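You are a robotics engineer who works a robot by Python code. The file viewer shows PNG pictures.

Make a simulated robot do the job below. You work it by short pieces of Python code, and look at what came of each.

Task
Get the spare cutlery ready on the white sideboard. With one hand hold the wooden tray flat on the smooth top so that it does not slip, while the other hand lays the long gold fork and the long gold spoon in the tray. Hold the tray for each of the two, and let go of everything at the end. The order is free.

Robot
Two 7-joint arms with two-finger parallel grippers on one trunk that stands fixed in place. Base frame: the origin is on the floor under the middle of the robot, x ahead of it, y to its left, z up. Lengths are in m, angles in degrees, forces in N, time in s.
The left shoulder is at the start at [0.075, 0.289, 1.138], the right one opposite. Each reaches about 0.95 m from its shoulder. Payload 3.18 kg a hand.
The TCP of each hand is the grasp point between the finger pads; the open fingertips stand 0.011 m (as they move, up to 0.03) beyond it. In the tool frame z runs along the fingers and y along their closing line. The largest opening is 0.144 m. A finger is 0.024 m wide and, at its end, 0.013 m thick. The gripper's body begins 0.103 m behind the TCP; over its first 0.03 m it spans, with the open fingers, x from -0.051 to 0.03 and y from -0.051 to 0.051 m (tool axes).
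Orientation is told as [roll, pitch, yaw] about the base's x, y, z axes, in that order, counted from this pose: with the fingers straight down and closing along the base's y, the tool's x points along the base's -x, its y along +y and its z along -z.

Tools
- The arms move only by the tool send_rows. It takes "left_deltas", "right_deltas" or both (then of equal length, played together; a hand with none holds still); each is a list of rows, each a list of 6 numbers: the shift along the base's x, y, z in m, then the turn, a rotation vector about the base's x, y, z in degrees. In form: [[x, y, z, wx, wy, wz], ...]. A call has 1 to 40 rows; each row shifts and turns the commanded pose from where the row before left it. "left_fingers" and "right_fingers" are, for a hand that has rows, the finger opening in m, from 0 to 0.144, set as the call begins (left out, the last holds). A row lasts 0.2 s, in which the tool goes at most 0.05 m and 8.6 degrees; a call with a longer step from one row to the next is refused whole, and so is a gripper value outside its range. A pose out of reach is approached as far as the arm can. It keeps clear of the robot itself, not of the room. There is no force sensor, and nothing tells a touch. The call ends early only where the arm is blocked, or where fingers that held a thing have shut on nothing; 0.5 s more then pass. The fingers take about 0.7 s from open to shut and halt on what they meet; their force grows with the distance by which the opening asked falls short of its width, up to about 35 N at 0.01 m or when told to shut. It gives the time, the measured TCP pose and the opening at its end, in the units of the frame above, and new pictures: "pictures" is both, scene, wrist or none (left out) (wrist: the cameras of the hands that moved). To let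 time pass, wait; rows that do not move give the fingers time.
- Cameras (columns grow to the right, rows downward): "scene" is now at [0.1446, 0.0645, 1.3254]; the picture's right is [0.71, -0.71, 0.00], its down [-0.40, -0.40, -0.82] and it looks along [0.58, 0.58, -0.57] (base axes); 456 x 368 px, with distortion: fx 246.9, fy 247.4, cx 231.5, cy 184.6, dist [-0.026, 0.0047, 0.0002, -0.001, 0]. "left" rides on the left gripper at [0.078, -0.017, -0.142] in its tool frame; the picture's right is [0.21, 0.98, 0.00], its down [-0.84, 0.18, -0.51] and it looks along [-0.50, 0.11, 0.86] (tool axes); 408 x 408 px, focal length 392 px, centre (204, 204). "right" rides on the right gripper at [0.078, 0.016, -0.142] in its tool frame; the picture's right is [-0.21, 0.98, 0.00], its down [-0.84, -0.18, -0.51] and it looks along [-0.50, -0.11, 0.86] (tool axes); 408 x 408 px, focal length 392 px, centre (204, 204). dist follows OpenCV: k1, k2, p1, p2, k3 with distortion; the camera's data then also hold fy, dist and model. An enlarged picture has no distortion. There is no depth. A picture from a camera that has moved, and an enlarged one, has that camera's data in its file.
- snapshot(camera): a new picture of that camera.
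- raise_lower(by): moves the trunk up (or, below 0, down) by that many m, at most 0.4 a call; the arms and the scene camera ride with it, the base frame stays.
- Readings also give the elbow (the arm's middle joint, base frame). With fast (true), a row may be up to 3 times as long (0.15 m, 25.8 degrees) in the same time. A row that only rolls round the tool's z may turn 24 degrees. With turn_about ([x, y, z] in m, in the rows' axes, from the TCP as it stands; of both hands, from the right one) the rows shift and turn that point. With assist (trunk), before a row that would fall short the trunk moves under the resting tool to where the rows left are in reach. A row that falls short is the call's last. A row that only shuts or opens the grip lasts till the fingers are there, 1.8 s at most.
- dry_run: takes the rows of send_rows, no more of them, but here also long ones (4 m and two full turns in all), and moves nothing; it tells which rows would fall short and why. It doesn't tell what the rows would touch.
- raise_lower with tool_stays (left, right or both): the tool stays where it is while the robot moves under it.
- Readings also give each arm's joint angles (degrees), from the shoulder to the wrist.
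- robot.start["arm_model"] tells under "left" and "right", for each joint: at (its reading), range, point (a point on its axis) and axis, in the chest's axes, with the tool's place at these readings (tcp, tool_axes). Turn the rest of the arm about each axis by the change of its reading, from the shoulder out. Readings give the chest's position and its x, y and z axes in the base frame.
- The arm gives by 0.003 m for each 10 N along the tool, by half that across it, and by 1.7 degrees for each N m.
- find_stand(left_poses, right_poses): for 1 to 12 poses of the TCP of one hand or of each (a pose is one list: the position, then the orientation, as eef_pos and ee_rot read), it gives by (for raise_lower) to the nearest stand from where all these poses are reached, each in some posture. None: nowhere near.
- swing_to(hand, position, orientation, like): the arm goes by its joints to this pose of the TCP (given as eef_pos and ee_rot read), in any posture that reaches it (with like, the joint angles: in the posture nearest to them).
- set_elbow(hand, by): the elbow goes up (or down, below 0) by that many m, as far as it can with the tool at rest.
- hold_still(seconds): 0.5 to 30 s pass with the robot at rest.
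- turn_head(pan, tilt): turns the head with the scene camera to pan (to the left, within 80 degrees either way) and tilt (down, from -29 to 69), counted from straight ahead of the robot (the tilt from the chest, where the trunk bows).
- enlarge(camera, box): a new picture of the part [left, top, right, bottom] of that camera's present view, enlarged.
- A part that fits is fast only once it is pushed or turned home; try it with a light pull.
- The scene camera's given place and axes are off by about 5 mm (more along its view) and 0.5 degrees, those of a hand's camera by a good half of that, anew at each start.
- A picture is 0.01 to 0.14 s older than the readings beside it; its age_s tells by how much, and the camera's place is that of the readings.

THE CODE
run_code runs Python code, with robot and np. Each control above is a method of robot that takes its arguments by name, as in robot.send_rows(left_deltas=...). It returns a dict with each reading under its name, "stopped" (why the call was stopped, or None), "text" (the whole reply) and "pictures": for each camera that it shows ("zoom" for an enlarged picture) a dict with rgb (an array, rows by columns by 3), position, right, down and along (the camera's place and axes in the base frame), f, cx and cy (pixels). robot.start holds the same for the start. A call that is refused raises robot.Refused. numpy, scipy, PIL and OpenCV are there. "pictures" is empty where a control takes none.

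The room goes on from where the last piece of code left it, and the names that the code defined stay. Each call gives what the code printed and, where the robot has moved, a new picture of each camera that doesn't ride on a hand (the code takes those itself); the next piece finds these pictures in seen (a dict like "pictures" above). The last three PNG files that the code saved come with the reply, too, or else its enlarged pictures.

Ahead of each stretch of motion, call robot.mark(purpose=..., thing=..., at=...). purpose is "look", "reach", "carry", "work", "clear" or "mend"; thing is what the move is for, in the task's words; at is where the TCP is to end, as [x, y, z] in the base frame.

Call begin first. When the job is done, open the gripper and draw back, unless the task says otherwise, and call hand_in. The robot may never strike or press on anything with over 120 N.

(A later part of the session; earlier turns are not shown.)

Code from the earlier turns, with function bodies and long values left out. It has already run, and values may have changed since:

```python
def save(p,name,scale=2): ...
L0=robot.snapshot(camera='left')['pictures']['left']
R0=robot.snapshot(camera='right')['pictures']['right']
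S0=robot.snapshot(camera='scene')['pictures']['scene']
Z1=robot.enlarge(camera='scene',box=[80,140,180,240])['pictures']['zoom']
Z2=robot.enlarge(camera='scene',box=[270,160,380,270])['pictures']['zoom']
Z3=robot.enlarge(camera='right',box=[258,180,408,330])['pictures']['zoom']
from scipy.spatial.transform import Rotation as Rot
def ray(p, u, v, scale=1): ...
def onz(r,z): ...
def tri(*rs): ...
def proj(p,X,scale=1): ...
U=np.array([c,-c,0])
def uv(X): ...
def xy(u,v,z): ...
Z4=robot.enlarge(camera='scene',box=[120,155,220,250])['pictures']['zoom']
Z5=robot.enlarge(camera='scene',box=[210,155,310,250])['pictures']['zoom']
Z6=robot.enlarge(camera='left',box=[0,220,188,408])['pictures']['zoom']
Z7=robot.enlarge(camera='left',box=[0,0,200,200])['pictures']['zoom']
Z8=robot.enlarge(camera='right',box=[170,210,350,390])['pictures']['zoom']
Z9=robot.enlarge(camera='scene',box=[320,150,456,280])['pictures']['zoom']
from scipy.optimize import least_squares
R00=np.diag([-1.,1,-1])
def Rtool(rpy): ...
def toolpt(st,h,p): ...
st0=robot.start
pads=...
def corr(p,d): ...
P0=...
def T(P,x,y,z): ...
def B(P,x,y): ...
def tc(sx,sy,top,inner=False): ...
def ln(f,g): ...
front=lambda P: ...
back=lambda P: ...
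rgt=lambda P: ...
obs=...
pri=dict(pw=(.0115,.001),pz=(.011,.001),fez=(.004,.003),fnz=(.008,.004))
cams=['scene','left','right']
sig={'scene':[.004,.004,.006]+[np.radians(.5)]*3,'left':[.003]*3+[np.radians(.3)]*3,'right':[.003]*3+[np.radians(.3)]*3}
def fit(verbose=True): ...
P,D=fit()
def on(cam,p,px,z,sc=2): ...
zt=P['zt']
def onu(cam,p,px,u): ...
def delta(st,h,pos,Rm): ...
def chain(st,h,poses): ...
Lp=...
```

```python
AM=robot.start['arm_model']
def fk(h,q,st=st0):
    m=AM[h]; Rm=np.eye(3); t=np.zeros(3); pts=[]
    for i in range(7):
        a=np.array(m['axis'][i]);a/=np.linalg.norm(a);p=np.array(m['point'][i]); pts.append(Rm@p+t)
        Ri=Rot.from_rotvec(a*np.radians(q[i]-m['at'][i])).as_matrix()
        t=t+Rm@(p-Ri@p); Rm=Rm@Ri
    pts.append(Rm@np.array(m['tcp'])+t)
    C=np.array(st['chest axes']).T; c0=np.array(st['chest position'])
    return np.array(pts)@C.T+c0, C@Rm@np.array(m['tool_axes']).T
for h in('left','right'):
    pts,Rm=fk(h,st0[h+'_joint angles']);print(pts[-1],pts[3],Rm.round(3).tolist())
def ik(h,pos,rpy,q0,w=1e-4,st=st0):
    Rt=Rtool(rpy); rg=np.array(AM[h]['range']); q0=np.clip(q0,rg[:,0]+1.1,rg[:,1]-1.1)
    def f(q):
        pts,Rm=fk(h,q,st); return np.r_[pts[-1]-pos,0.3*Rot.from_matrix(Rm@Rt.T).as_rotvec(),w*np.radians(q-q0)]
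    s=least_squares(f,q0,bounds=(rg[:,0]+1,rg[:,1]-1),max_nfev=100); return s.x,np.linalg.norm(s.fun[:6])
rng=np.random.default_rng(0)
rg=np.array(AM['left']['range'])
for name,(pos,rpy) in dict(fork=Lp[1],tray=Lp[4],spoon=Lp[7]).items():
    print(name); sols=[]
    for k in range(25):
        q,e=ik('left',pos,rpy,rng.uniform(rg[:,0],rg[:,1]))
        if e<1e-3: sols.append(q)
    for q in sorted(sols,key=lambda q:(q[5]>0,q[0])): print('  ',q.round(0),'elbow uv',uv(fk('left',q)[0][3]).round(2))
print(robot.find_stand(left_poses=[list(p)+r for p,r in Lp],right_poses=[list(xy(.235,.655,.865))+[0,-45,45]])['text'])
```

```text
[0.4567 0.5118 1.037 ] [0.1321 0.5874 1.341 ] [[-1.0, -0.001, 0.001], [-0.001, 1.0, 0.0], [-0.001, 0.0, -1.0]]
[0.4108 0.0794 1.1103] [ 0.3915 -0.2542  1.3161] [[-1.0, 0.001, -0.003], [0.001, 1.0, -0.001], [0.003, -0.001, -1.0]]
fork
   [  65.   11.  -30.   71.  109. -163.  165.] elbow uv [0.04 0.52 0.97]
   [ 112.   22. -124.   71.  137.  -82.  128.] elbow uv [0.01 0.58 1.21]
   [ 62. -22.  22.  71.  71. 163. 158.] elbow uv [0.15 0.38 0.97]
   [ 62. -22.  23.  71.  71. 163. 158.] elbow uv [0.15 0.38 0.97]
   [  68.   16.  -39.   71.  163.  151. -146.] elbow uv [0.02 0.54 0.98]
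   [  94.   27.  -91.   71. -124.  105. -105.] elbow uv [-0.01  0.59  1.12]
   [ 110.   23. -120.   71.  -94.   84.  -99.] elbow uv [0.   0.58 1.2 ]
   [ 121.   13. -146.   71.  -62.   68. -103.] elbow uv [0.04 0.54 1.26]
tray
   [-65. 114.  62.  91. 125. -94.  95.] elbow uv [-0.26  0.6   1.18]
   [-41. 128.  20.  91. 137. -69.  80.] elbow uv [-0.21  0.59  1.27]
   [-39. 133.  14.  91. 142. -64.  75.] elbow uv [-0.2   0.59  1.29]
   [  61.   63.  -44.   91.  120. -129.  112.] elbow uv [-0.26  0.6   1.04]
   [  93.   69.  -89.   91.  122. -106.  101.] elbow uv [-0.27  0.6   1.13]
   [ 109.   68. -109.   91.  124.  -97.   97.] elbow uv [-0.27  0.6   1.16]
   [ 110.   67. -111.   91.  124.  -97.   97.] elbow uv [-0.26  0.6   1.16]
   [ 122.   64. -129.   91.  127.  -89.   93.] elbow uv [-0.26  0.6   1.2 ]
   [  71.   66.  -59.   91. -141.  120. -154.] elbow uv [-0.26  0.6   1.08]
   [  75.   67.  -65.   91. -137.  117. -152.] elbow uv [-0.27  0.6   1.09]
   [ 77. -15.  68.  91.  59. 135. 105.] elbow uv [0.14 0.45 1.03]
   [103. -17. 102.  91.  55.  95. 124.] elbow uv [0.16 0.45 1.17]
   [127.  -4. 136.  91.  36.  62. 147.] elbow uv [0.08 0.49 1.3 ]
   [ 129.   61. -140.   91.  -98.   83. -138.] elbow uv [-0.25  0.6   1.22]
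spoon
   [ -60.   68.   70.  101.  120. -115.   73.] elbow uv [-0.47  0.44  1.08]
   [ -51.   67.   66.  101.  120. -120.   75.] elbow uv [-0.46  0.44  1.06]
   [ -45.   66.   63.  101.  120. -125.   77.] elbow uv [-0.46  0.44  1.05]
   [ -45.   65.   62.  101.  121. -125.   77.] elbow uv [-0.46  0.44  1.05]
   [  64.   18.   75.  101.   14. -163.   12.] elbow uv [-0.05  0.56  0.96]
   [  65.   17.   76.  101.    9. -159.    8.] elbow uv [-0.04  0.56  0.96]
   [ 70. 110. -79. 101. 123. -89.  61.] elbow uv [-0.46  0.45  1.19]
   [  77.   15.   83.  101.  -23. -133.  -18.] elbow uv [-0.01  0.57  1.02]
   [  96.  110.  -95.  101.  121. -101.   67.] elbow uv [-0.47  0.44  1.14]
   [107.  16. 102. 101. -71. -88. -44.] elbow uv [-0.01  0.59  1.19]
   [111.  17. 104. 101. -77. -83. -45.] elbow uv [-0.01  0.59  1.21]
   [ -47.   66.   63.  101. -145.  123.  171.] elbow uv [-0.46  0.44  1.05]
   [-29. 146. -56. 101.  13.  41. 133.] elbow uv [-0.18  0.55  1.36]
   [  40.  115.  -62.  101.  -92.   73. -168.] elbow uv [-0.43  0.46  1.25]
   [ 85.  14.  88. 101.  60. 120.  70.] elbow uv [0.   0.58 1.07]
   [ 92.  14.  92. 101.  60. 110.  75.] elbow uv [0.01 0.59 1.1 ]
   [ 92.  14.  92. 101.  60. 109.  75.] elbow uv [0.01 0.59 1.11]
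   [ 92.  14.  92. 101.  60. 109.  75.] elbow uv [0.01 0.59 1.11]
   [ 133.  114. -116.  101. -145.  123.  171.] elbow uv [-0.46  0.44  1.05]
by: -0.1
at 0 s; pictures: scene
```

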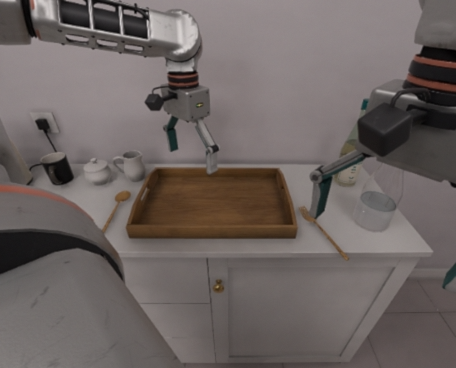

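```python
q0=np.array(st0['left_joint angles'])
for qs in ([100,25,-100,71,135,-95,130],[112,22,-124,71,137,-82,128]):
    q1,e=ik('left',xy(.315,.635,.96),[0,0,65],np.array(qs,float),w=1e-3);print(q1,e)
    for s in np.linspace(0,1,9):
        pts,Rm=fk('left',q0+(q1-q0)*s); print('  ',uv(pts[-1]).round(3),uv(pts[3]).round(3),uv(Rm[:,2]).round(2))
print('right arm',[uv(p).round(3) for p in fk('right',st0['right_joint angles'])[0][[1,3,5,6,7]]])
for p,r in Lp: print(uv(p),robot.find_stand(left_poses=[list(p)+r])['text'])
for tilt in (35,40,45,50,55):
  for v in (.645,.66,.68):
    Rp=[(xy(.235,v-.06,.93),[0,-tilt,45]),(xy(.235,v,.865),[0,-tilt,45])]
    print(tilt,v,robot.find_stand(right_poses=[list(Rp[1][0])+Rp[1][1]])['text'],robot.dry_run(right_deltas=chain(st0,'right',Rp))['text'][:150])
```

```text
[ 112.4427   27.1857 -104.9008   71.464   138.8306 -105.6072  140.491 ] 1.6453265177456618e-06
   [-0.039  0.685  1.037] [-0.322  0.509  1.341] [ 0.  0. -1.]
   [-0.086  0.713  1.008] [-0.381  0.507  1.275] [ 0.17 -0.06 -0.98]
   [-0.089  0.722  0.956] [-0.401  0.518  1.197] [ 0.31 -0.15 -0.94]
   [-0.044  0.716  0.903] [-0.382  0.542  1.127] [ 0.4  -0.26 -0.88]
   [0.034 0.698 0.868] [-0.329  0.573  1.079] [ 0.42 -0.37 -0.83]
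   [0.124 0.671 0.859] [-0.252  0.602  1.065] [ 0.36 -0.44 -0.83]
   [0.206 0.644 0.872] [-0.167  0.62   1.088] [ 0.24 -0.42 -0.88]
   [0.27  0.629 0.904] [-0.085  0.617  1.143] [ 0.11 -0.27 -0.96]
   [0.315 0.635 0.96 ] [-0.019  0.588  1.219] [ 0.  0. -1.]
[ 121.9507   23.3657 -122.883    71.4617  147.1428  -93.028   131.0157] 1.704702820942765e-06
   [-0.039  0.685  1.037] [-0.322  0.509  1.341] [ 0.  0. -1.]
   [-0.084  0.71   1.001] [-0.384  0.507  1.271] [ 0.2  -0.09 -0.98]
   [-0.077  0.712  0.943] [-0.402  0.519  1.19 ] [ 0.37 -0.2  -0.91]
   [-0.019  0.698  0.89 ] [-0.377  0.545  1.118] [ 0.47 -0.33 -0.82]
   [0.07  0.67  0.859] [-0.316  0.579  1.076] [ 0.47 -0.45 -0.76]
   [0.162 0.634 0.854] [-0.233  0.608  1.073] [ 0.39 -0.52 -0.76]
   [0.235 0.606 0.867] [-0.145  0.622  1.111] [ 0.25 -0.49 -0.84]
   [0.286 0.603 0.898] [-0.068  0.611  1.18 ] [ 0.11 -0.31 -0.94]
   [0.315 0.635 0.96 ] [-0.011  0.569  1.267] [ 0.  0. -1.]
right arm [array([ 0.256, -0.15 ,  1.137]), array([0.457, 0.097, 1.316]), array([0.235, 0.347, 1.361]), array([0.235, 0.347, 1.306]), array([0.234, 0.347, 1.11 ])]
[0.323 0.635 0.96 ] by: -0.2
[0.323 0.635 0.85 ] by: -0.1
[0.323 0.635 0.96 ] by: -0.2
[0.03 0.76 0.96] by: 0.0
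[0.03 0.76 0.86] by: 0.0
[0.03 0.76 0.96] by: 0.0
[-0.3   0.73  0.96] by: 0.0
[-0.3   0.73  0.85] by: 0.0
35 0.645 by: None right hand would fall short: row 2 (row 2: the arm would meet the robot's body; short by 0.014 m and 0.0 degrees; no clear posture reaches the last po
35 0.66 by: None right hand would fall short: row 2 (row 2: the arm would meet the robot's body; short by 0.045 m and 0.0 degrees; no clear posture reaches the last po
35 0.68 by: None right hand would fall short: row 2 (row 2: the arm would meet the robot's body; short by 0.067 m and 0.0 degrees; no clear posture reaches the last po
40 0.645 by: None every row is in reach
40 0.66 by: None right hand would fall short: row 2 (row 2: the arm would meet the robot's body; short by 0.021 m and 0.0 degrees; no clear posture reaches the last po
40 0.68 by: None right hand would fall short: row 2 (row 2: the arm would meet the robot's body; short by 0.04 m and 0.0 degrees; no clear posture reaches the last pos
45 0.645 by: -0.1 every row is in reach
45 0.66 by: None every row is in reach
45 0.68 by: None right hand would fall short: row 2 (row 2: the arm would meet the robot's body; short by 0.02 m and 0.0 degrees; no clear posture reaches the last pos
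50 0.645 by: -0.1 every row is in reach
50 0.66 by: -0.1 every row is in reach
50 0.68 by: None right hand would fall short: row 2 (row 2: the arm would meet the robot's body; short by 0.01 m and 0.0 degrees; no clear posture reaches the last pos
55 0.645 by: -0.1 every row is in reach
55 0.66 by: -0.1 every row is in reach
55 0.68 by: -0.1 every row is in reach
at 0 s; pictures: scene
```

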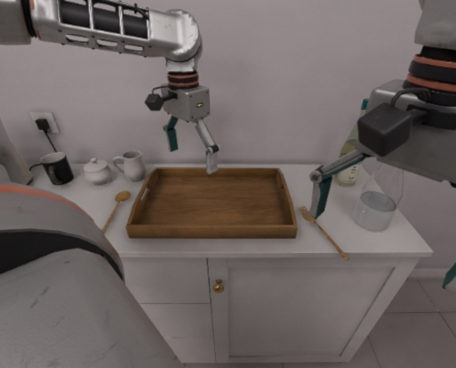

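```python
for z in (1.0,.96,.92,.85):
    print(z,robot.dry_run(left_deltas=chain(st0,'left',[(xy(.323,.635,z),[0,0,65])]))['text'])
for t in (10,20):
    print('tilt',t,robot.dry_run(left_deltas=chain(st0,'left',[(xy(.323,.635,.85),[0,-t,65])]))['text'],robot.find_stand(left_poses=[list(xy(.323,.635,.85))+[0,-t,65]])['text'],robot.find_stand(left_poses=[list(xy(.323,.635,.85))+[0,t,65]])['text'])
for u,v in ((.31,.635),(.29,.635),(.26,.635),(.315,.66),(.335,.61)):
    print(u,v,[robot.find_stand(left_poses=[list(xy(u,v,z))+[0,0,65]])['text'] for z in (.85,.92,1.0)])
print('spoon',robot.dry_run(left_deltas=chain(st0,'left',Lp[6:]))['text'])
for (u,v,z,yaw) in ((.15,.66,1.0,35),(.25,.65,1.0,50),(.3,.64,.99,65)):
  print('target',u,v,z,yaw)
  q1=np.array([125,22,-124,71,137,-82,128.])
  for j3 in range(-120,-20,15):
    Rt=Rtool([0,0,yaw]);pos=xy(u,v,z)
    def f(q):
        pts,Rm=fk('left',q); return np.r_[pts[-1]-pos,0.3*Rot.from_matrix(Rm@Rt.T).as_rotvec(),np.radians(q[2]-j3)]
    q1=least_squares(f,q1).x
    tr=[fk('left',q0+(q1-q0)*s) for s in np.linspace(0,1,21)]
    print('  ',q1.round(0),'zmin %.3f'%min(t[0][-1][2] for t in tr),'tilt %.0f'%max(np.degrees(np.arccos(-t[1][2,2].clip(-1,1))) for t in tr),'umin %.2f umax %.2f'%(min(uv(t[0][-1])[0] for t in tr),max(uv(t[0][-1])[0] for t in tr)),'elbow zmin %.2f'%min(t[0][3][2] for t in tr))
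```

```text
1.0 left hand would fall short: row 1 (row 1: joint 1, 2 at its end (1 is at the shoulder); short by 0.045 m and 8.0 degrees; another posture of the arm reaches the last pose; with assist the robot looks for a place from which the rows are in reach)
0.96 left hand would fall short: row 1 (row 1: joint 1, 2 at its end (1 is at the shoulder); short by 0.044 m and 7.0 degrees; another posture of the arm reaches the last pose; with assist the robot looks for a place from which the rows are in reach)
0.92 left hand would fall short: row 1 (row 1: joint 1, 2 at its end (1 is at the shoulder); short by 0.047 m and 8.0 degrees; another posture of the arm reaches the last pose; with assist the robot looks for a place from which the rows are in reach)
0.85 left hand would fall short: row 1 (row 1: joint 1, 2 at its end (1 is at the shoulder); short by 0.062 m and 9.0 degrees; another posture of the arm reaches the last pose; with assist the robot looks for a place from which the rows are in reach)
tilt 10 left hand would fall short: row 1 (row 1: joint 1, 2 at its end (1 is at the shoulder); short by 0.07 m and 11.0 degrees; another posture of the arm reaches the last pose; with assist the robot looks for a place from which the rows are in reach) by: -0.1 by: -0.1
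tilt 20 left hand would fall short: row 1 (row 1: joint 1, 2 at its end (1 is at the shoulder); short by 0.08 m and 14.0 degrees; another posture of the arm reaches the last pose; with assist the robot looks for a place from which the rows are in reach) by: -0.1 by: -0.2
0.31 0.635 ['by: -0.1', 'by: -0.1', 'by: -0.1']
0.29 0.635 ['by: -0.1', 'by: -0.1', 'by: -0.1']
0.26 0.635 ['by: 0.0', 'by: 0.0', 'by: -0.1']
0.315 0.66 ['by: -0.1', 'by: -0.2', 'by: -0.1']
0.335 0.61 ['by: -0.1', 'by: -0.1', 'by: -0.1']
spoon every row is in reach
target 0.15 0.66 1.0 35
   [ 131.   50. -120.   96.  143. -103.  107.] zmin 0.915 tilt 30 umin -0.10 umax 0.15 elbow zmin 1.12
   [ 121.   53. -105.   96.  142. -113.  114.] zmin 0.922 tilt 26 umin -0.10 umax 0.15 elbow zmin 1.12
   [ 110.   54.  -90.   96.  142. -124.  121.] zmin 0.928 tilt 23 umin -0.11 umax 0.15 elbow zmin 1.11
   [  99.   53.  -75.   96.  144. -135.  129.] zmin 0.933 tilt 20 umin -0.11 umax 0.15 elbow zmin 1.10
   [  89.   50.  -60.   96.  150. -151.  142.] zmin 0.938 tilt 19 umin -0.11 umax 0.15 elbow zmin 1.08
   [  78.   47.  -45.   97.  170. -180.  168.] zmin 0.943 tilt 20 umin -0.11 umax 0.15 elbow zmin 1.05
   [  67.   47.  -30.  103.  165. -180.  165.] zmin 0.943 tilt 16 umin -0.10 umax 0.14 elbow zmin 1.03
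target 0.25 0.65 1.0 50
   [ 127.   34. -120.   81.  147.  -99.  119.] zmin 0.891 tilt 37 umin -0.09 umax 0.25 elbow zmin 1.09
   [ 118.   37. -105.   81.  142. -110.  128.] zmin 0.897 tilt 32 umin -0.10 umax 0.25 elbow zmin 1.09
   [ 108.   38.  -90.   81.  140. -122.  136.] zmin 0.902 tilt 28 umin -0.10 umax 0.25 elbow zmin 1.08
   [  99.   37.  -75.   81.  140. -135.  145.] zmin 0.906 tilt 25 umin -0.10 umax 0.25 elbow zmin 1.07
   [  90.   34.  -60.   81.  144. -153.  158.] zmin 0.909 tilt 23 umin -0.10 umax 0.25 elbow zmin 1.05
   [  81.   31.  -45.   83.  160. -180.  181.] zmin 0.913 tilt 22 umin -0.11 umax 0.25 elbow zmin 1.03
   [  71.   29.  -31.   87.  150. -180.  175.] zmin 0.909 tilt 19 umin -0.10 umax 0.25 elbow zmin 1.00
target 0.3 0.64 0.99 65
   [ 124.   26. -120.   73.  148.  -98.  133.] zmin 0.872 tilt 40 umin -0.09 umax 0.30 elbow zmin 1.08
   [ 116.   29. -105.   73.  142. -109.  141.] zmin 0.877 tilt 35 umin -0.09 umax 0.30 elbow zmin 1.07
   [ 107.   30.  -90.   73.  138. -120.  149.] zmin 0.882 tilt 31 umin -0.10 umax 0.30 elbow zmin 1.07
   [  99.   29.  -75.   73.  136. -133.  158.] zmin 0.886 tilt 27 umin -0.10 umax 0.30 elbow zmin 1.05
   [  90.   26.  -60.   73.  137. -150.  169.] zmin 0.888 tilt 25 umin -0.10 umax 0.30 elbow zmin 1.03
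   [  83.   22.  -45.   73.  153. -180.  193.] zmin 0.891 tilt 24 umin -0.11 umax 0.30 elbow zmin 1.01
   [  76.   17.  -30.   71.  138. -180.  184.] zmin 0.881 tilt 21 umin -0.11 umax 0.32 elbow zmin 0.98
at 0 s; pictures: scene
```

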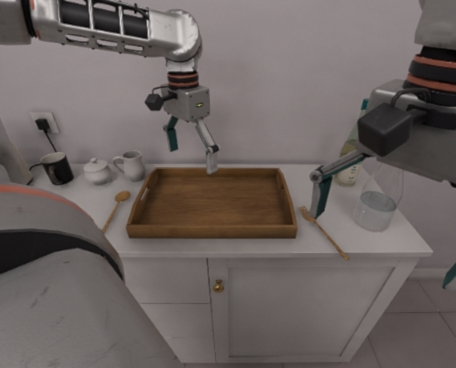

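```python
def ik3(pos,rpy,j3,qs):
    Rt=Rtool(rpy)
    def f(q):
        pts,Rm=fk('left',q); return np.r_[pts[-1]-pos,0.3*Rot.from_matrix(Rm@Rt.T).as_rotvec(),np.radians(q[2]-j3)]
    return least_squares(f,qs).x
for (u,v,z,yaw) in ((.05,.675,1.0,20),(.08,.67,.99,25),(.11,.665,.975,30),(.14,.66,.96,35)):
  for j3 in (-90,-75,-60):
    q1=ik3(xy(u,v,z),[0,0,yaw],j3,np.array([110,54,-90,96,142,-124,121.]))
    tr=[fk('left',q0+(q1-q0)*s) for s in np.linspace(0,1,21)]
    tipz=min((t[0][-1]+t[1]@np.array([x,y,.011]))[2] for t in tr for x in(-.012,.012) for y in (-.085,.085))
    print((u,v,z,yaw),q1.round(0),'dip %.3f'%(z-min(t[0][-1][2] for t in tr)),'tipz %.3f'%tipz,'umin %.2f'%min(uv(t[0][-1])[0] for t in tr))
```

```text
(0.05, 0.675, 1.0, 20) [ 112.   68.  -90.  105.  144. -127.  103.] dip 0.051 tipz 0.915 umin -0.12
(0.05, 0.675, 1.0, 20) [ 100.   68.  -75.  105.  146. -136.  109.] dip 0.044 tipz 0.926 umin -0.12
(0.05, 0.675, 1.0, 20) [  88.   66.  -60.  105.  151. -146.  117.] dip 0.038 tipz 0.935 umin -0.11
(0.08, 0.67, 0.99, 25) [ 110.   64.  -90.  103.  142. -124.  108.] dip 0.052 tipz 0.903 umin -0.11
(0.08, 0.67, 0.99, 25) [  98.   64.  -75.  103.  144. -134.  115.] dip 0.046 tipz 0.913 umin -0.11
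(0.08, 0.67, 0.99, 25) [  87.   61.  -60.  103.  148. -146.  124.] dip 0.041 tipz 0.922 umin -0.11
(0.11, 0.665, 0.975, 30) [ 108.   60.  -90.  101.  139. -121.  113.] dip 0.051 tipz 0.888 umin -0.11
(0.11, 0.665, 0.975, 30) [  96.   59.  -75.  101.  140. -131.  120.] dip 0.046 tipz 0.898 umin -0.11
(0.11, 0.665, 0.975, 30) [  85.   57.  -60.  101.  145. -144.  129.] dip 0.042 tipz 0.907 umin -0.11
(0.14, 0.66, 0.96, 35) [ 106.   56.  -90.   99.  136. -119.  118.] dip 0.051 tipz 0.873 umin -0.11
(0.14, 0.66, 0.96, 35) [  95.   55.  -75.   99.  137. -129.  125.] dip 0.047 tipz 0.883 umin -0.11
(0.14, 0.66, 0.96, 35) [  84.   53.  -60.   99.  141. -143.  135.] dip 0.043 tipz 0.891 umin -0.11
at 0 s; pictures: none, as the robot has not moved
```

```python
tgt=xy(.08,.67,.99)
q1=ik3(tgt,[0,0,25],-72,np.array([110,54,-90,96,142,-124,121.]))
robot.mark(purpose='reach',thing='long gold fork',at=[float(a) for a in xy(.323,.635,.85)])
try:
    st=robot.swing_to(hand='left',position=[float(a) for a in tgt],orientation=[0,0,25],like=[float(a) for a in q1])
    print(st['text'])
    print(robot.dry_run(left_deltas=chain(st,'left',[(xy(.323,.635,.92),[0,0,65])]+Lp[1:]))['text'])
except robot.Refused as e: print('refused',e)
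```

```text
time_s: 4.6
left_eef_pos: [0.5308, 0.4169, 0.9906]
left_ee_rot: [-0.1, 0.2, 25.1]
left_grip_width: 0.1441
left_joint angles: [96.7, 63.5, -73.6, 103.1, 143.9, -134.4, 115.1]
left_elbow: [0.2644, 0.601, 1.1468]
right_eef_pos: [0.4115, 0.0775, 1.1118]
right_ee_rot: [0.0, 0.1, -0.1]
right_grip_width: 0.1437
right_joint angles: [125.9, -0.3, -84.9, 88.4, -100.1, 116.8, -127.8]
right_elbow: [0.3905, -0.2549, 1.3166]
trunk travel left (down, up): [-0.22, 0.149]
chest position: [0.0555, 0.0009, 1.1409]
chest axes: [[0.9928, 0.0, -0.1198], [0.0, 1.0, 0.0], [0.1198, 0.0, 0.9928]]
head pan, tilt: [45.0, 34.5]
every row is in reach
at 5 s; pictures: scene
```

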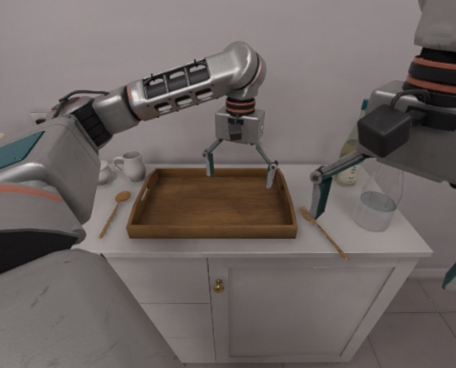

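```python
st1=st
A1=robot.enlarge(camera='scene',box=[80,175,160,250])['pictures']['zoom']
L1=robot.snapshot(camera='left')['pictures']['left']
A2=robot.enlarge(camera='scene',box=[185,90,300,200])['pictures']['zoom']
save(A1,'A1.png');save(L1,'L1.png');save(A2,'A2.png')
print({a:b for a,b in A1.items() if a!='rgb'})
```

```text
{'position': array([0.1439, 0.0645, 1.3265]), 'right': array([ 0.7071, -0.7071,  0.    ]), 'down': array([-0.4005, -0.4006, -0.8241]), 'along': array([ 0.5827,  0.5828, -0.5664]), 'f': 1217.3, 'cx': 781.3, 'cy': 47.7, 'age_s': 0.029}
at 5 s; pictures: A1.png, L1.png, A2.png
```

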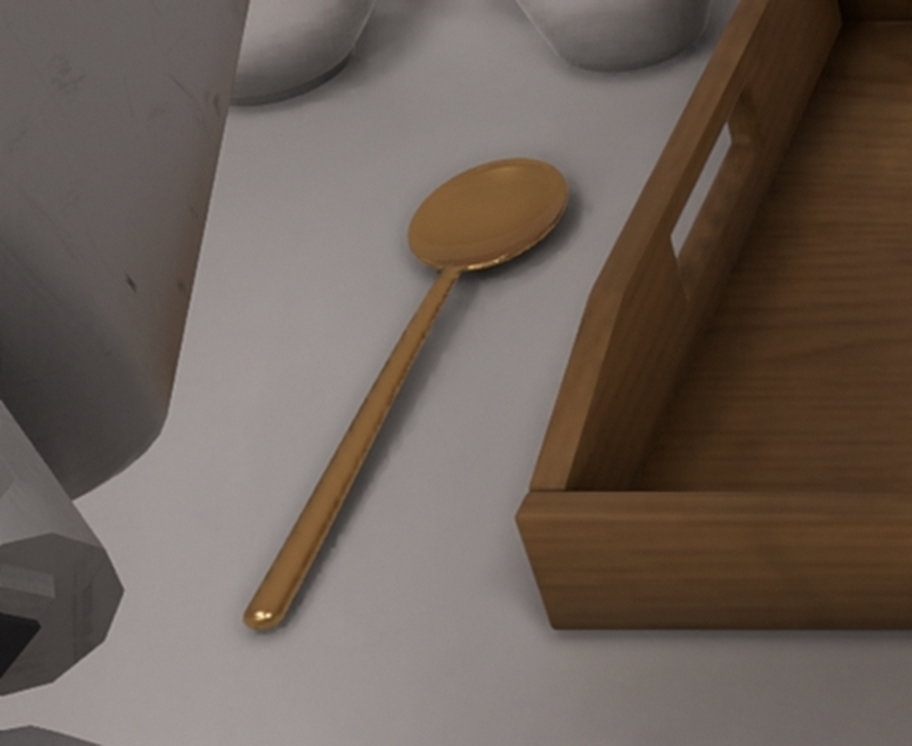

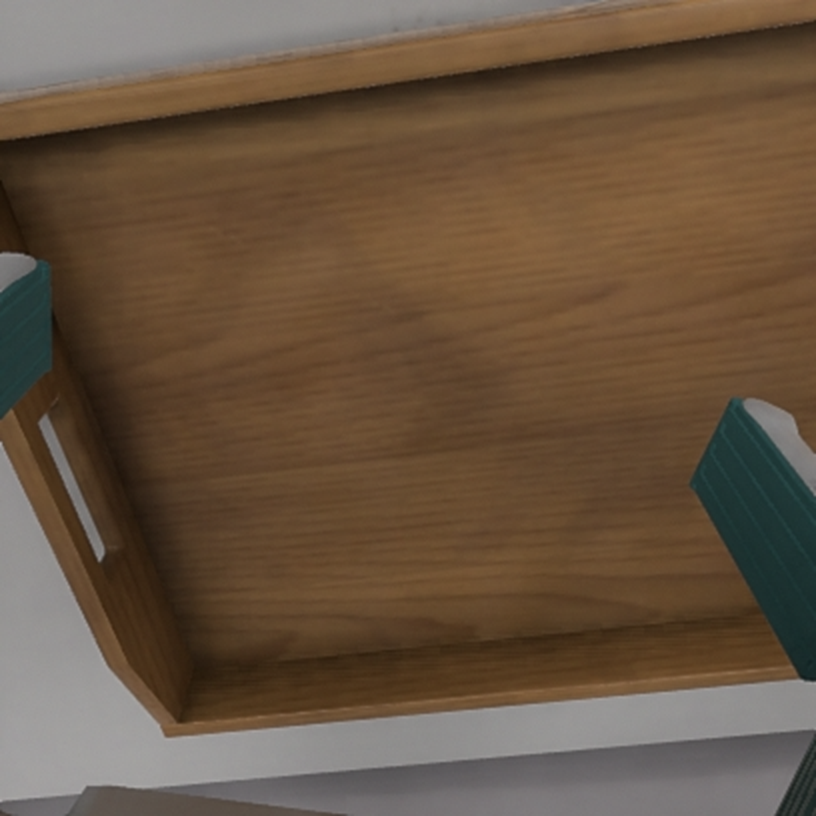

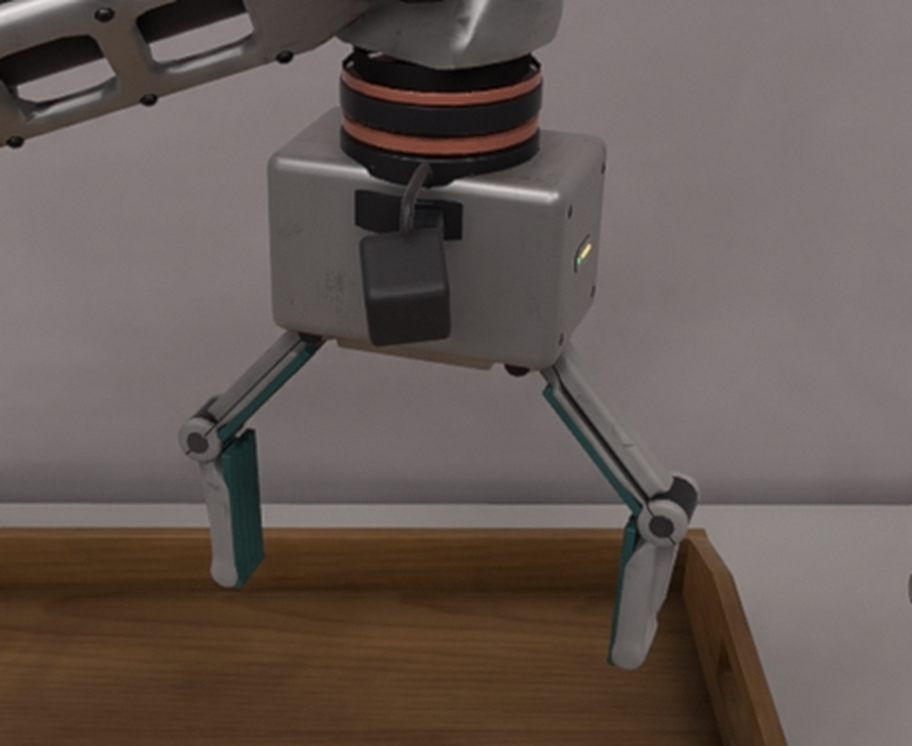

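```python
from scipy.spatial.transform import Slerp
from scipy.interpolate import BSpline
def path(p0,R0_,ctrl,R1,n,rot_end=1.0,rot_start=0.0):
    C=np.array([p0]+list(ctrl)); k=min(2,len(C)-1)
    kn=np.r_[[0]*k,np.linspace(0,1,len(C)-k+1),[1]*k]; pts=BSpline(kn,C,k)(np.linspace(0,1,400))
    d=np.r_[0,np.cumsum(np.linalg.norm(np.diff(pts,axis=0),axis=1))]; d=d/max(d[-1],1e-9)
    t=np.linspace(0,1,n+1); s=t*t*(3-2*t)
    ps=np.stack([np.interp(s,d,pts[:,i]) for i in range(3)],1)
    tr=np.clip((t-rot_start)/(rot_end-rot_start),0,1); sr=tr*tr*(3-2*tr)
    w=Rot.from_matrix(R1@R0_.T).as_rotvec(degrees=True)
    return [[float(a) for a in np.r_[ps[i+1]-ps[i],w*(sr[i+1]-sr[i])]] for i in range(n)]
cmd={'left':(tgt.copy(),Rtool([0,0,25])),'right':(np.array(st['right_eef_pos']),Rtool(st['right_ee_rot']))}
def plan(h,ctrl,rpy,n,**k): return path(cmd[h][0],cmd[h][1],ctrl,Rtool(rpy),n,**k)
def adv(h,rows):
    p,Rm=cmd[h]; out=[]
    for r in rows: p=p+np.array(r[:3]); Rm=Rot.from_rotvec(r[3:],degrees=True).as_matrix()@Rm; out.append((p,Rm))
    return out
def go(**k):
    global st
    st=robot.send_rows(**k)
    for h in('left','right'):
        if h+'_deltas' in k: cmd[h]=adv(h,k[h+'_deltas'])[-1]
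        print(h,'uv',uv(st[h+'_eef_pos']),'cmd',uv(cmd[h][0]),'rot',st[h+'_ee_rot'],'w',st[h+'_grip_width'],'q',st[h+'_joint angles'],'elbow',uv(st[h+'_elbow']).round(2))
    print('stopped',st['stopped'],'t',st['time_s'],'chest',st['chest position']); return st
rows=plan('left',[xy(.323,.635,.98),xy(.323,.635,.90)],[0,0,65],12,rot_end=.9)
print([uv(p).round(3).tolist() for p,_ in adv('left',rows)])
dr=robot.dry_run(left_deltas=rows)['text'];print(dr)
if 'every row' in dr:
    st2=go(left_deltas=rows,left_fingers=0.035)
    L2=robot.snapshot(camera='left')['pictures']['left']
    B1=robot.enlarge(camera='scene',box=[280,160,390,270])['pictures']['zoom']
    B2=robot.enlarge(camera='right',box=[258,190,408,340])['pictures']['zoom']
    save(L2,'L2.png');save(B1,'B1.png');save(B2,'B2.png')
```

```text
[[0.085, 0.669, 0.99], [0.101, 0.667, 0.989], [0.123, 0.664, 0.988], [0.152, 0.66, 0.985], [0.184, 0.655, 0.981], [0.218, 0.65, 0.975], [0.251, 0.645, 0.966], [0.281, 0.641, 0.954], [0.305, 0.638, 0.938], [0.319, 0.636, 0.92], [0.323, 0.635, 0.906], [0.323, 0.635, 0.9]]
every row is in reach
left uv [0.3221 0.636  0.9006] cmd [0.323 0.635 0.9  ] rot [0.0, -0.1, 64.9] w 0.0349 q [94.4, 27.6, -83.4, 71.3, 124.7, -115.9, 147.0] elbow [-0.01  0.59  1.13]
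right uv [0.2361 0.3457 1.112 ] cmd [0.2362 0.3458 1.1118] rot [0.0, 0.1, -0.1] w 0.1437 q [126.0, -0.3, -84.9, 88.4, -100.0, 116.9, -127.9] elbow [0.46 0.1  1.32]
stopped None t 7.6 chest [0.0557, 0.0009, 1.1404]
at 8 s; pictures: scene, L2.png, B1.png, B2.png
```

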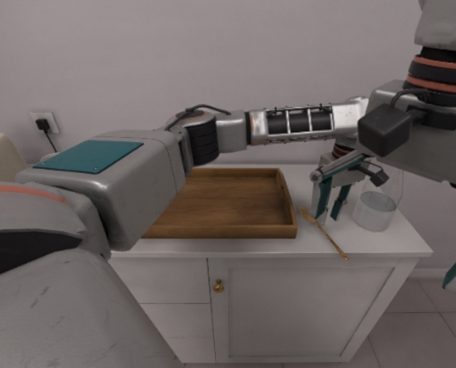

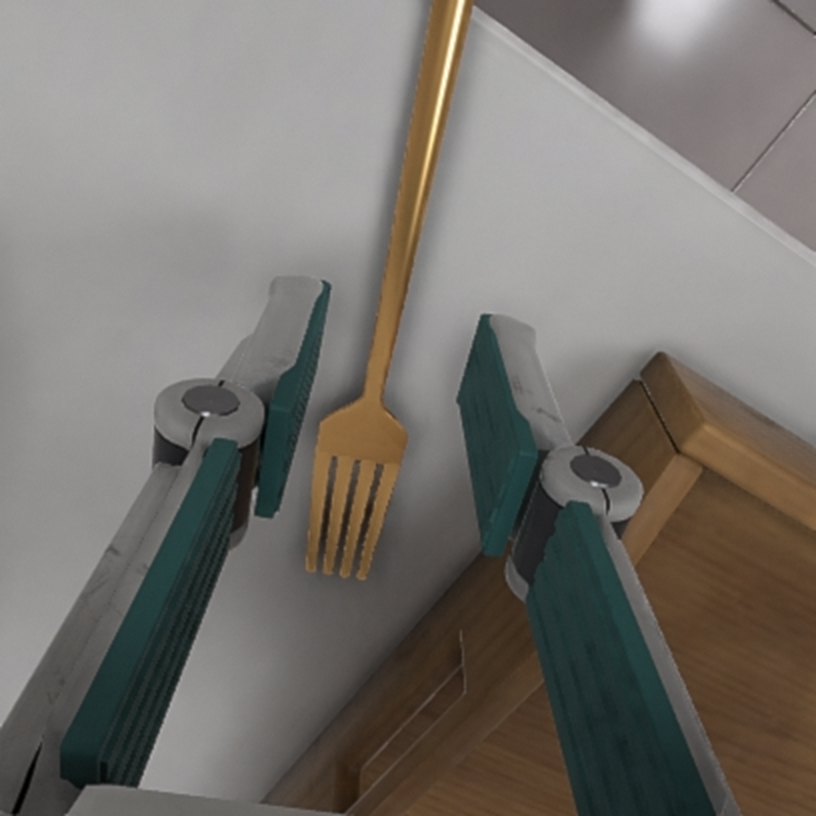

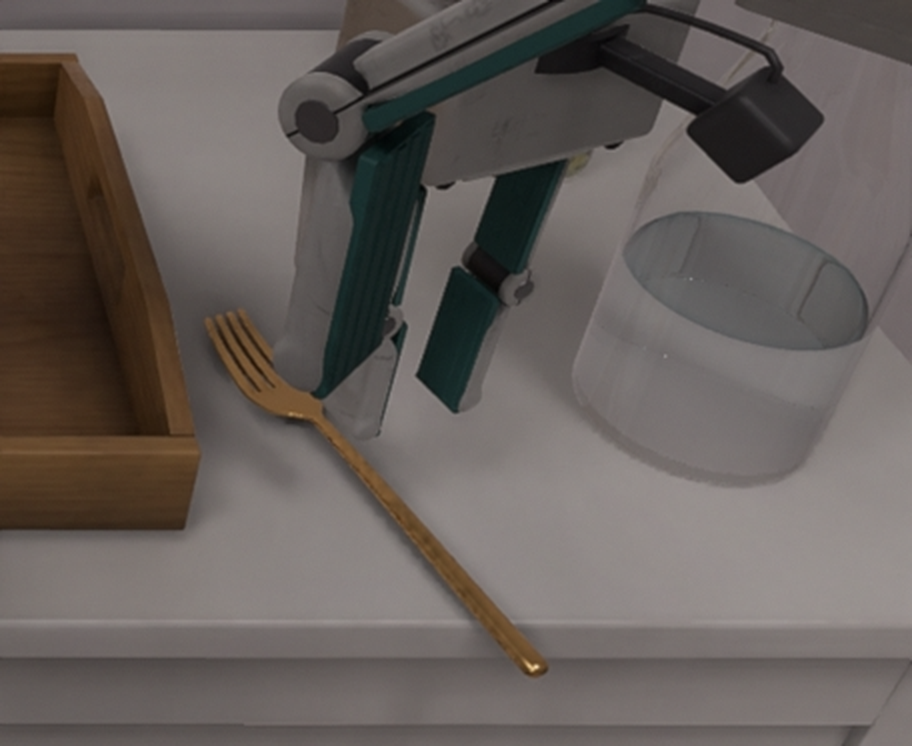

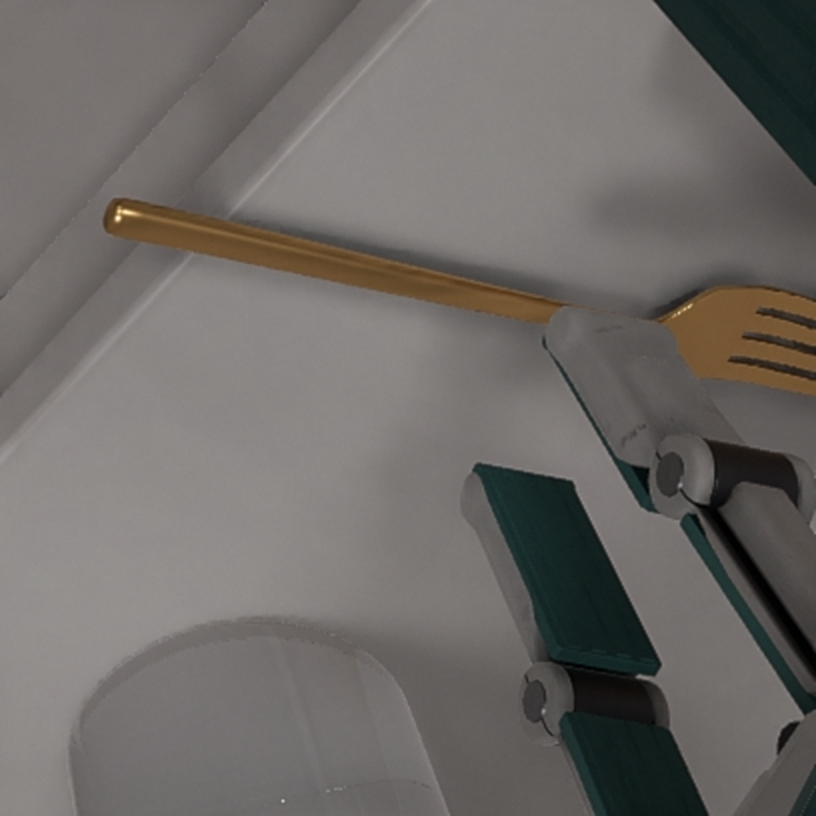

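```python
P0.update(pz2=.028,ftu=.283,ftv=.737,ftz=.012)
def pad2(sx,sy,st=st2): return lambda P:toolpt(st,'left',[sx*P['pw'],sy*.01745,P['pz2']])
def pad1(sx,sy,st=st1): return lambda P:toolpt(st,'left',[sx*P['pw'],sy*.072,P['pz']])
fn_=lambda P:xy(P['fnu'],P['fnv'],P['zt']+P['fnz']); fe_=lambda P:xy(P['feu'],P['fev'],P['zt']+P['fez']); ft_=lambda P:xy(P['ftu'],P['ftv'],P['zt']+P['ftz'])
obs+=[('left',L2,(330,283),pad2(1,-1),3),('left',L2,(483,314),pad2(1,1),3),('left',L2,(457,400),pad2(-1,1),3),
('scene',B1,(456,413),pad2(1,-1),3),('scene',B1,(417,376),pad2(-1,-1),3),('right',B2,(476,463),pad2(1,-1),3),('right',B2,(575,481),pad2(-1,-1),3),
('scene',A2,(243,588),pad1(1,1),3),('scene',A2,(265,556),pad1(-1,1),3),('scene',A2,(608,664),pad1(1,-1),3),
('left',L2,(373,398),fn_,3),('left',L2,(336,576),ft_,2),('scene',B1,(225,315),ft_,2),('left',L2,(452,2),ln(fn_,fe_),2),
('left',L2,(662,352),tc(1,-1,0),3),('left',L2,(704,420),tc(1,-1,1),3),('left',L2,(704,466),tc(1,-1,1,1),3),('left',L2,(816,531),ln(tc(1,-1,1,1),tc(-1,-1,1,1)),2),
('left',L2,(480,14),front,4),('left',L2,(816,258),front,4),
('left',L1,(166,737),tc(1,1,1),2),('left',L1,(194,670),tc(1,1,0,1),2),('left',L1,(0,141),ln(tc(1,-1,1,1),tc(-1,-1,1,1)),2),('left',L1,(816,21),ln(tc(1,-1,1,1),tc(-1,-1,1,1)),2),('left',L1,(800,731),back,2),('left',L1,(200,784),back,2)]
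P,D=fit(); zt=P['zt']
print('handle edges',[on('left',L2,q,zt+.005) for q in [(432,2),(472,2),(396,200),(427,200),(366,385),(384,388)]])
print('spoon',on('scene',A1,(259,629),zt+.004),on('scene',A1,(451,270),zt+.009),on('scene',A1,(525,159),zt+.012))
C1=robot.enlarge(camera='scene',box=[298,200,362,264])['pictures']['zoom']; save(C1,'C1.png')
```

```text
zt=0.8198±0.0013, vf=0.5687±0.0008, ur=0.5965±0.0024, vb=1.0241±0.0018, a=-0.0004±0.0023, tu=0.0104±0.0006, tv=0.7693±0.0007, ta=0.0007±0.0015, L=0.4587±0.0010, W=0.3080±0.0008, h=0.0429±0.0007, t=0.0105±0.0003, tf=0.0087±0.0009, pw=0.0119±0.0002, pz=0.0103±0.0010, feu=0.3576±0.0006, fev=0.5431±0.0010, fez=0.0017±0.0015, fnu=0.3080±0.0006, fnv=0.6739±0.0013, fnz=0.0081±0.0018, pz2=0.0298±0.0013, ftu=0.2832±0.0007, ftv=0.7405±0.0015, ftz=0.0109±0.0018
scene [ 0.0059  0.0004 -0.0051] [-0.2441  0.0276 -0.1094]
left [ 0.0014 -0.004   0.0031] [-0.0471  0.0676 -0.0943]
right [ 0.0001 -0.0014  0.002 ] [ 0.3855  0.1641 -0.1522]
big [(31, array([1.5])), (60, array([-0.5, -1.6])), (73, array([-1.7]))] cost 23.699859949680572
handle edges [array([0.3517, 0.5727, 0.8248]), array([0.3435, 0.5675, 0.8248]), array([0.3339, 0.6182, 0.8248]), array([0.3267, 0.6137, 0.8248]), array([0.3115, 0.6722, 0.8248]), array([0.3063, 0.6702, 0.8248])]
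spoon [-0.2976  0.6115  0.8238] [-0.3003  0.7631  0.8288] [-0.2954  0.8203  0.8318]
at 8 s; pictures: C1.png
```

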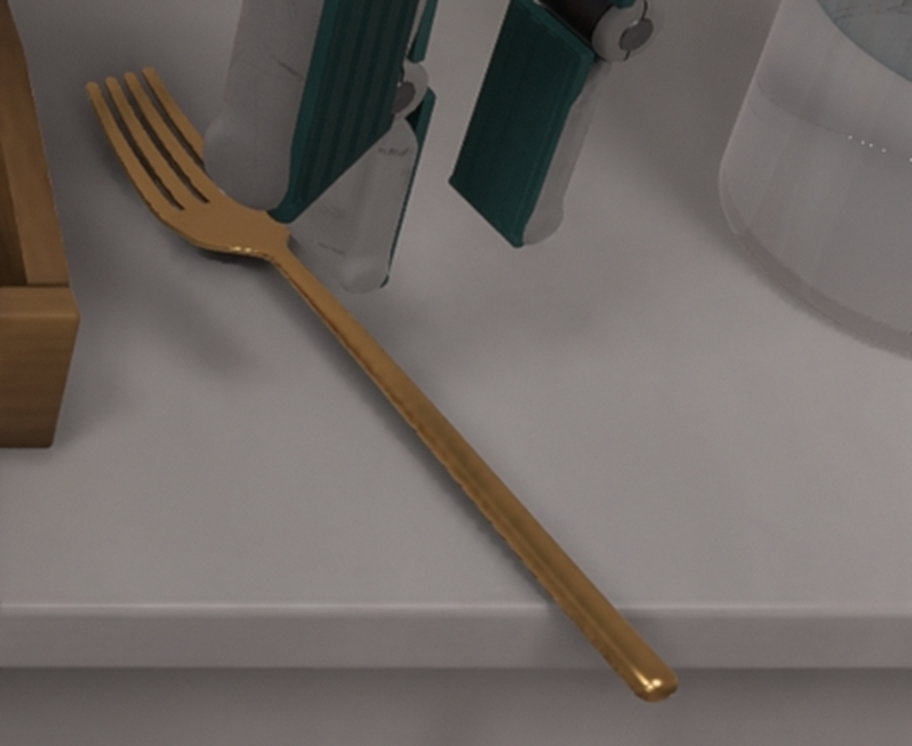

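```python
g=xy(.3232,.6352,.8503)
robot.mark(purpose='reach',thing='long gold fork',at=[float(a) for a in g])
go(left_deltas=plan('left',[g],[0,0,66],6))
st3=go(left_deltas=[[0,0,0,0,0,0]],left_fingers=0.0)
L3=robot.snapshot(camera='left')['pictures']['left']
C2=robot.enlarge(camera='scene',box=[290,190,370,270])['pictures']['zoom']
save(L3,'L3.png');save(C2,'C2.png')
```

```text
left uv [0.3232 0.6346 0.8511] cmd [0.3232 0.6352 0.8503] rot [0.0, -0.1, 66.0] w 0.0349 q [89.9, 27.2, -83.6, 70.7, 119.0, -110.9, 145.1] elbow [-0.01  0.59  1.1 ]
right uv [0.2362 0.3458 1.1119] cmd [0.2362 0.3458 1.1118] rot [0.0, 0.1, -0.1] w 0.1437 q [126.0, -0.3, -84.9, 88.4, -100.0, 116.9, -127.9] elbow [0.46 0.1  1.32]
stopped None t 9.2 chest [0.0544, -0.0007, 1.1411]
left uv [0.3232 0.6346 0.8508] cmd [0.3232 0.6352 0.8503] rot [0.0, -0.1, 66.0] w 0.0109 q [89.9, 27.2, -83.6, 70.7, 119.0, -110.8, 145.0] elbow [-0.01  0.59  1.1 ]
right uv [0.2362 0.3458 1.1118] cmd [0.2362 0.3458 1.1118] rot [0.0, 0.1, -0.1] w 0.1437 q [126.0, -0.3, -84.9, 88.3, -100.0, 116.9, -127.9] elbow [0.46 0.1  1.32]
stopped None t 9.9 chest [0.0545, -0.0007, 1.1411]
at 10 s; pictures: scene, L3.png, C2.png
```

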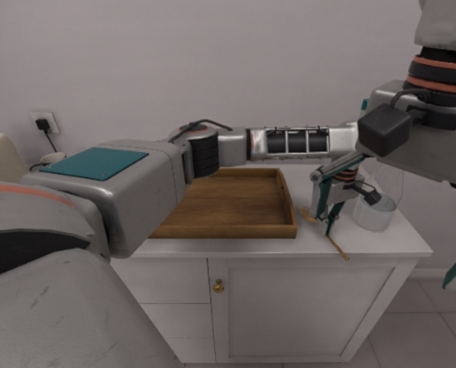

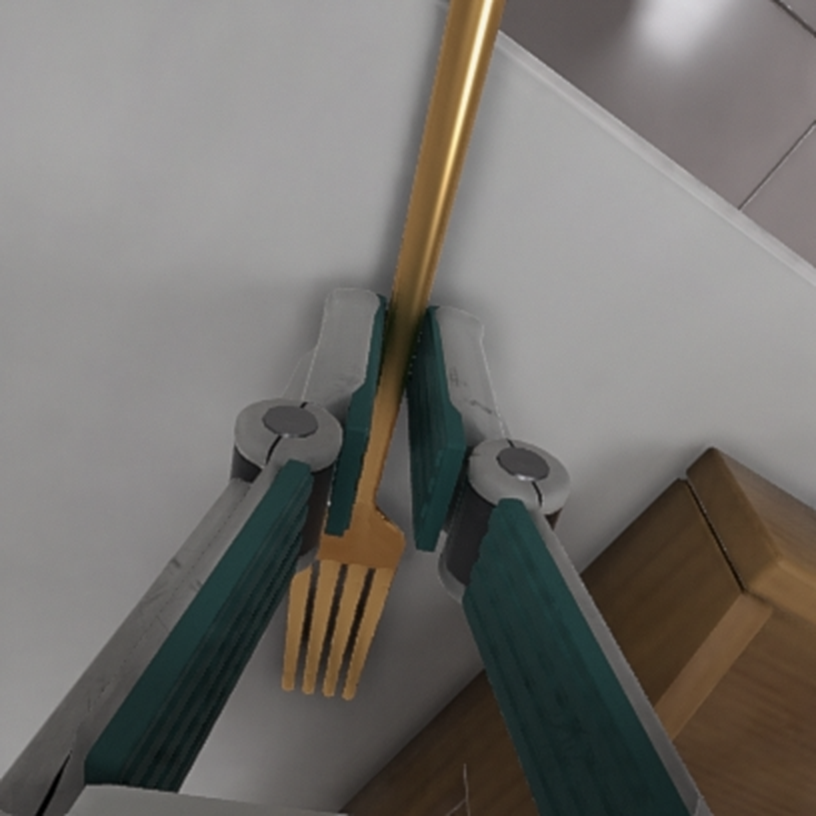

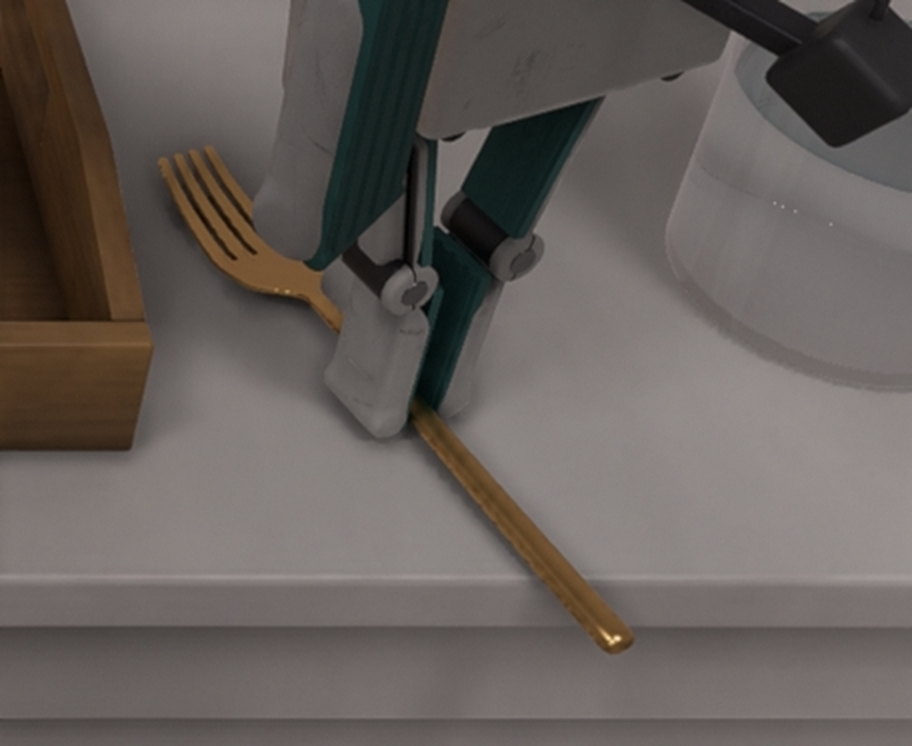

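```python
Zr=[0.]*6
tilt=50; dR=xy(0,np.sin(np.radians(tilt)),-np.cos(np.radians(tilt)))
uw=P['tu']+P['L']/2-P['t']/2
gR=xy(uw,.655,.868); preR=gR-.065*dR
lrows=plan('left',[xy(.3232,.6352,.975),xy(.16,.71,.975),xy(.05,.762,.945)],[0,0,45],14,rot_start=.3)+[Zr]*3
rrows=[Zr]*4+plan('right',[gR-.2*dR,preR],[0,-tilt,45],13)
for (a,_),(b,_) in zip(adv('left',lrows),adv('right',rrows)): print(uv(a).round(3),uv(b).round(3))
print(max(np.linalg.norm(r[:3]) for r in lrows+rrows),max(np.linalg.norm(r[3:]) for r in lrows+rrows))
dr=robot.dry_run(left_deltas=lrows+[Zr,[0,0,-.085,0,0,0]],right_deltas=rrows+[[float(a) for a in .065*dR]+[0,0,0],Zr])['text'];print(dr)
if 'every row' in dr:
    robot.mark(purpose='carry',thing='long gold fork',at=[float(a) for a in xy(.05,.762,.945)])
    st4=go(left_deltas=lrows,right_deltas=rrows,right_fingers=0.04)
    L4=robot.snapshot(camera='left')['pictures']['left'];R4=robot.snapshot(camera='right')['pictures']['right']
    C3=robot.enlarge(camera='scene',box=[200,120,350,260])['pictures']['zoom']
    save(L4,'L4.png');save(R4,'R4.png');save(C3,'C3.png')
```

```text
[0.323 0.635 0.856] [0.236 0.346 1.112]
[0.323 0.636 0.872] [0.236 0.346 1.112]
[0.32  0.637 0.896] [0.236 0.346 1.112]
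[0.312 0.64  0.926] [0.236 0.346 1.112]
[0.293 0.649 0.956] [0.236 0.35  1.109]
[0.261 0.664 0.973] [0.236 0.363 1.099]
[0.224 0.681 0.975] [0.236 0.381 1.085]
[0.186 0.698 0.972] [0.236 0.405 1.067]
[0.151 0.715 0.967] [0.235 0.433 1.047]
[0.118 0.73  0.961] [0.235 0.462 1.024]
[0.09  0.743 0.955] [0.235 0.492 1.001]
[0.069 0.753 0.95 ] [0.235 0.521 0.978]
[0.055 0.76  0.946] [0.235 0.548 0.957]
[0.05  0.762 0.945] [0.235 0.571 0.938]
[0.05  0.762 0.945] [0.235 0.589 0.923]
[0.05  0.762 0.945] [0.234 0.601 0.913]
[0.05  0.762 0.945] [0.234 0.605 0.91 ]
0.04139097365246967 7.6485717527890476
every row is in reach
left uv [0.0499 0.7615 0.9449] cmd [0.05  0.762 0.945] rot [0.2, 0.1, 45.1] w 0.0109 q [92.6, 64.7, -74.4, 88.3, 132.7, -126.9, 113.3] elbow [-0.25  0.61  1.13]
right uv [0.2329 0.6059 0.9096] cmd [0.2345 0.6052 0.9098] rot [-0.1, -50.0, 45.2] w 0.0397 q [99.0, -9.0, -102.6, 82.3, -148.2, 56.6, -126.6] elbow [0.45 0.16 1.14]
stopped None t 13.9 chest [0.0562, 0.0003, 1.1404]
at 14 s; pictures: scene, L4.png, R4.png, C3.png
```

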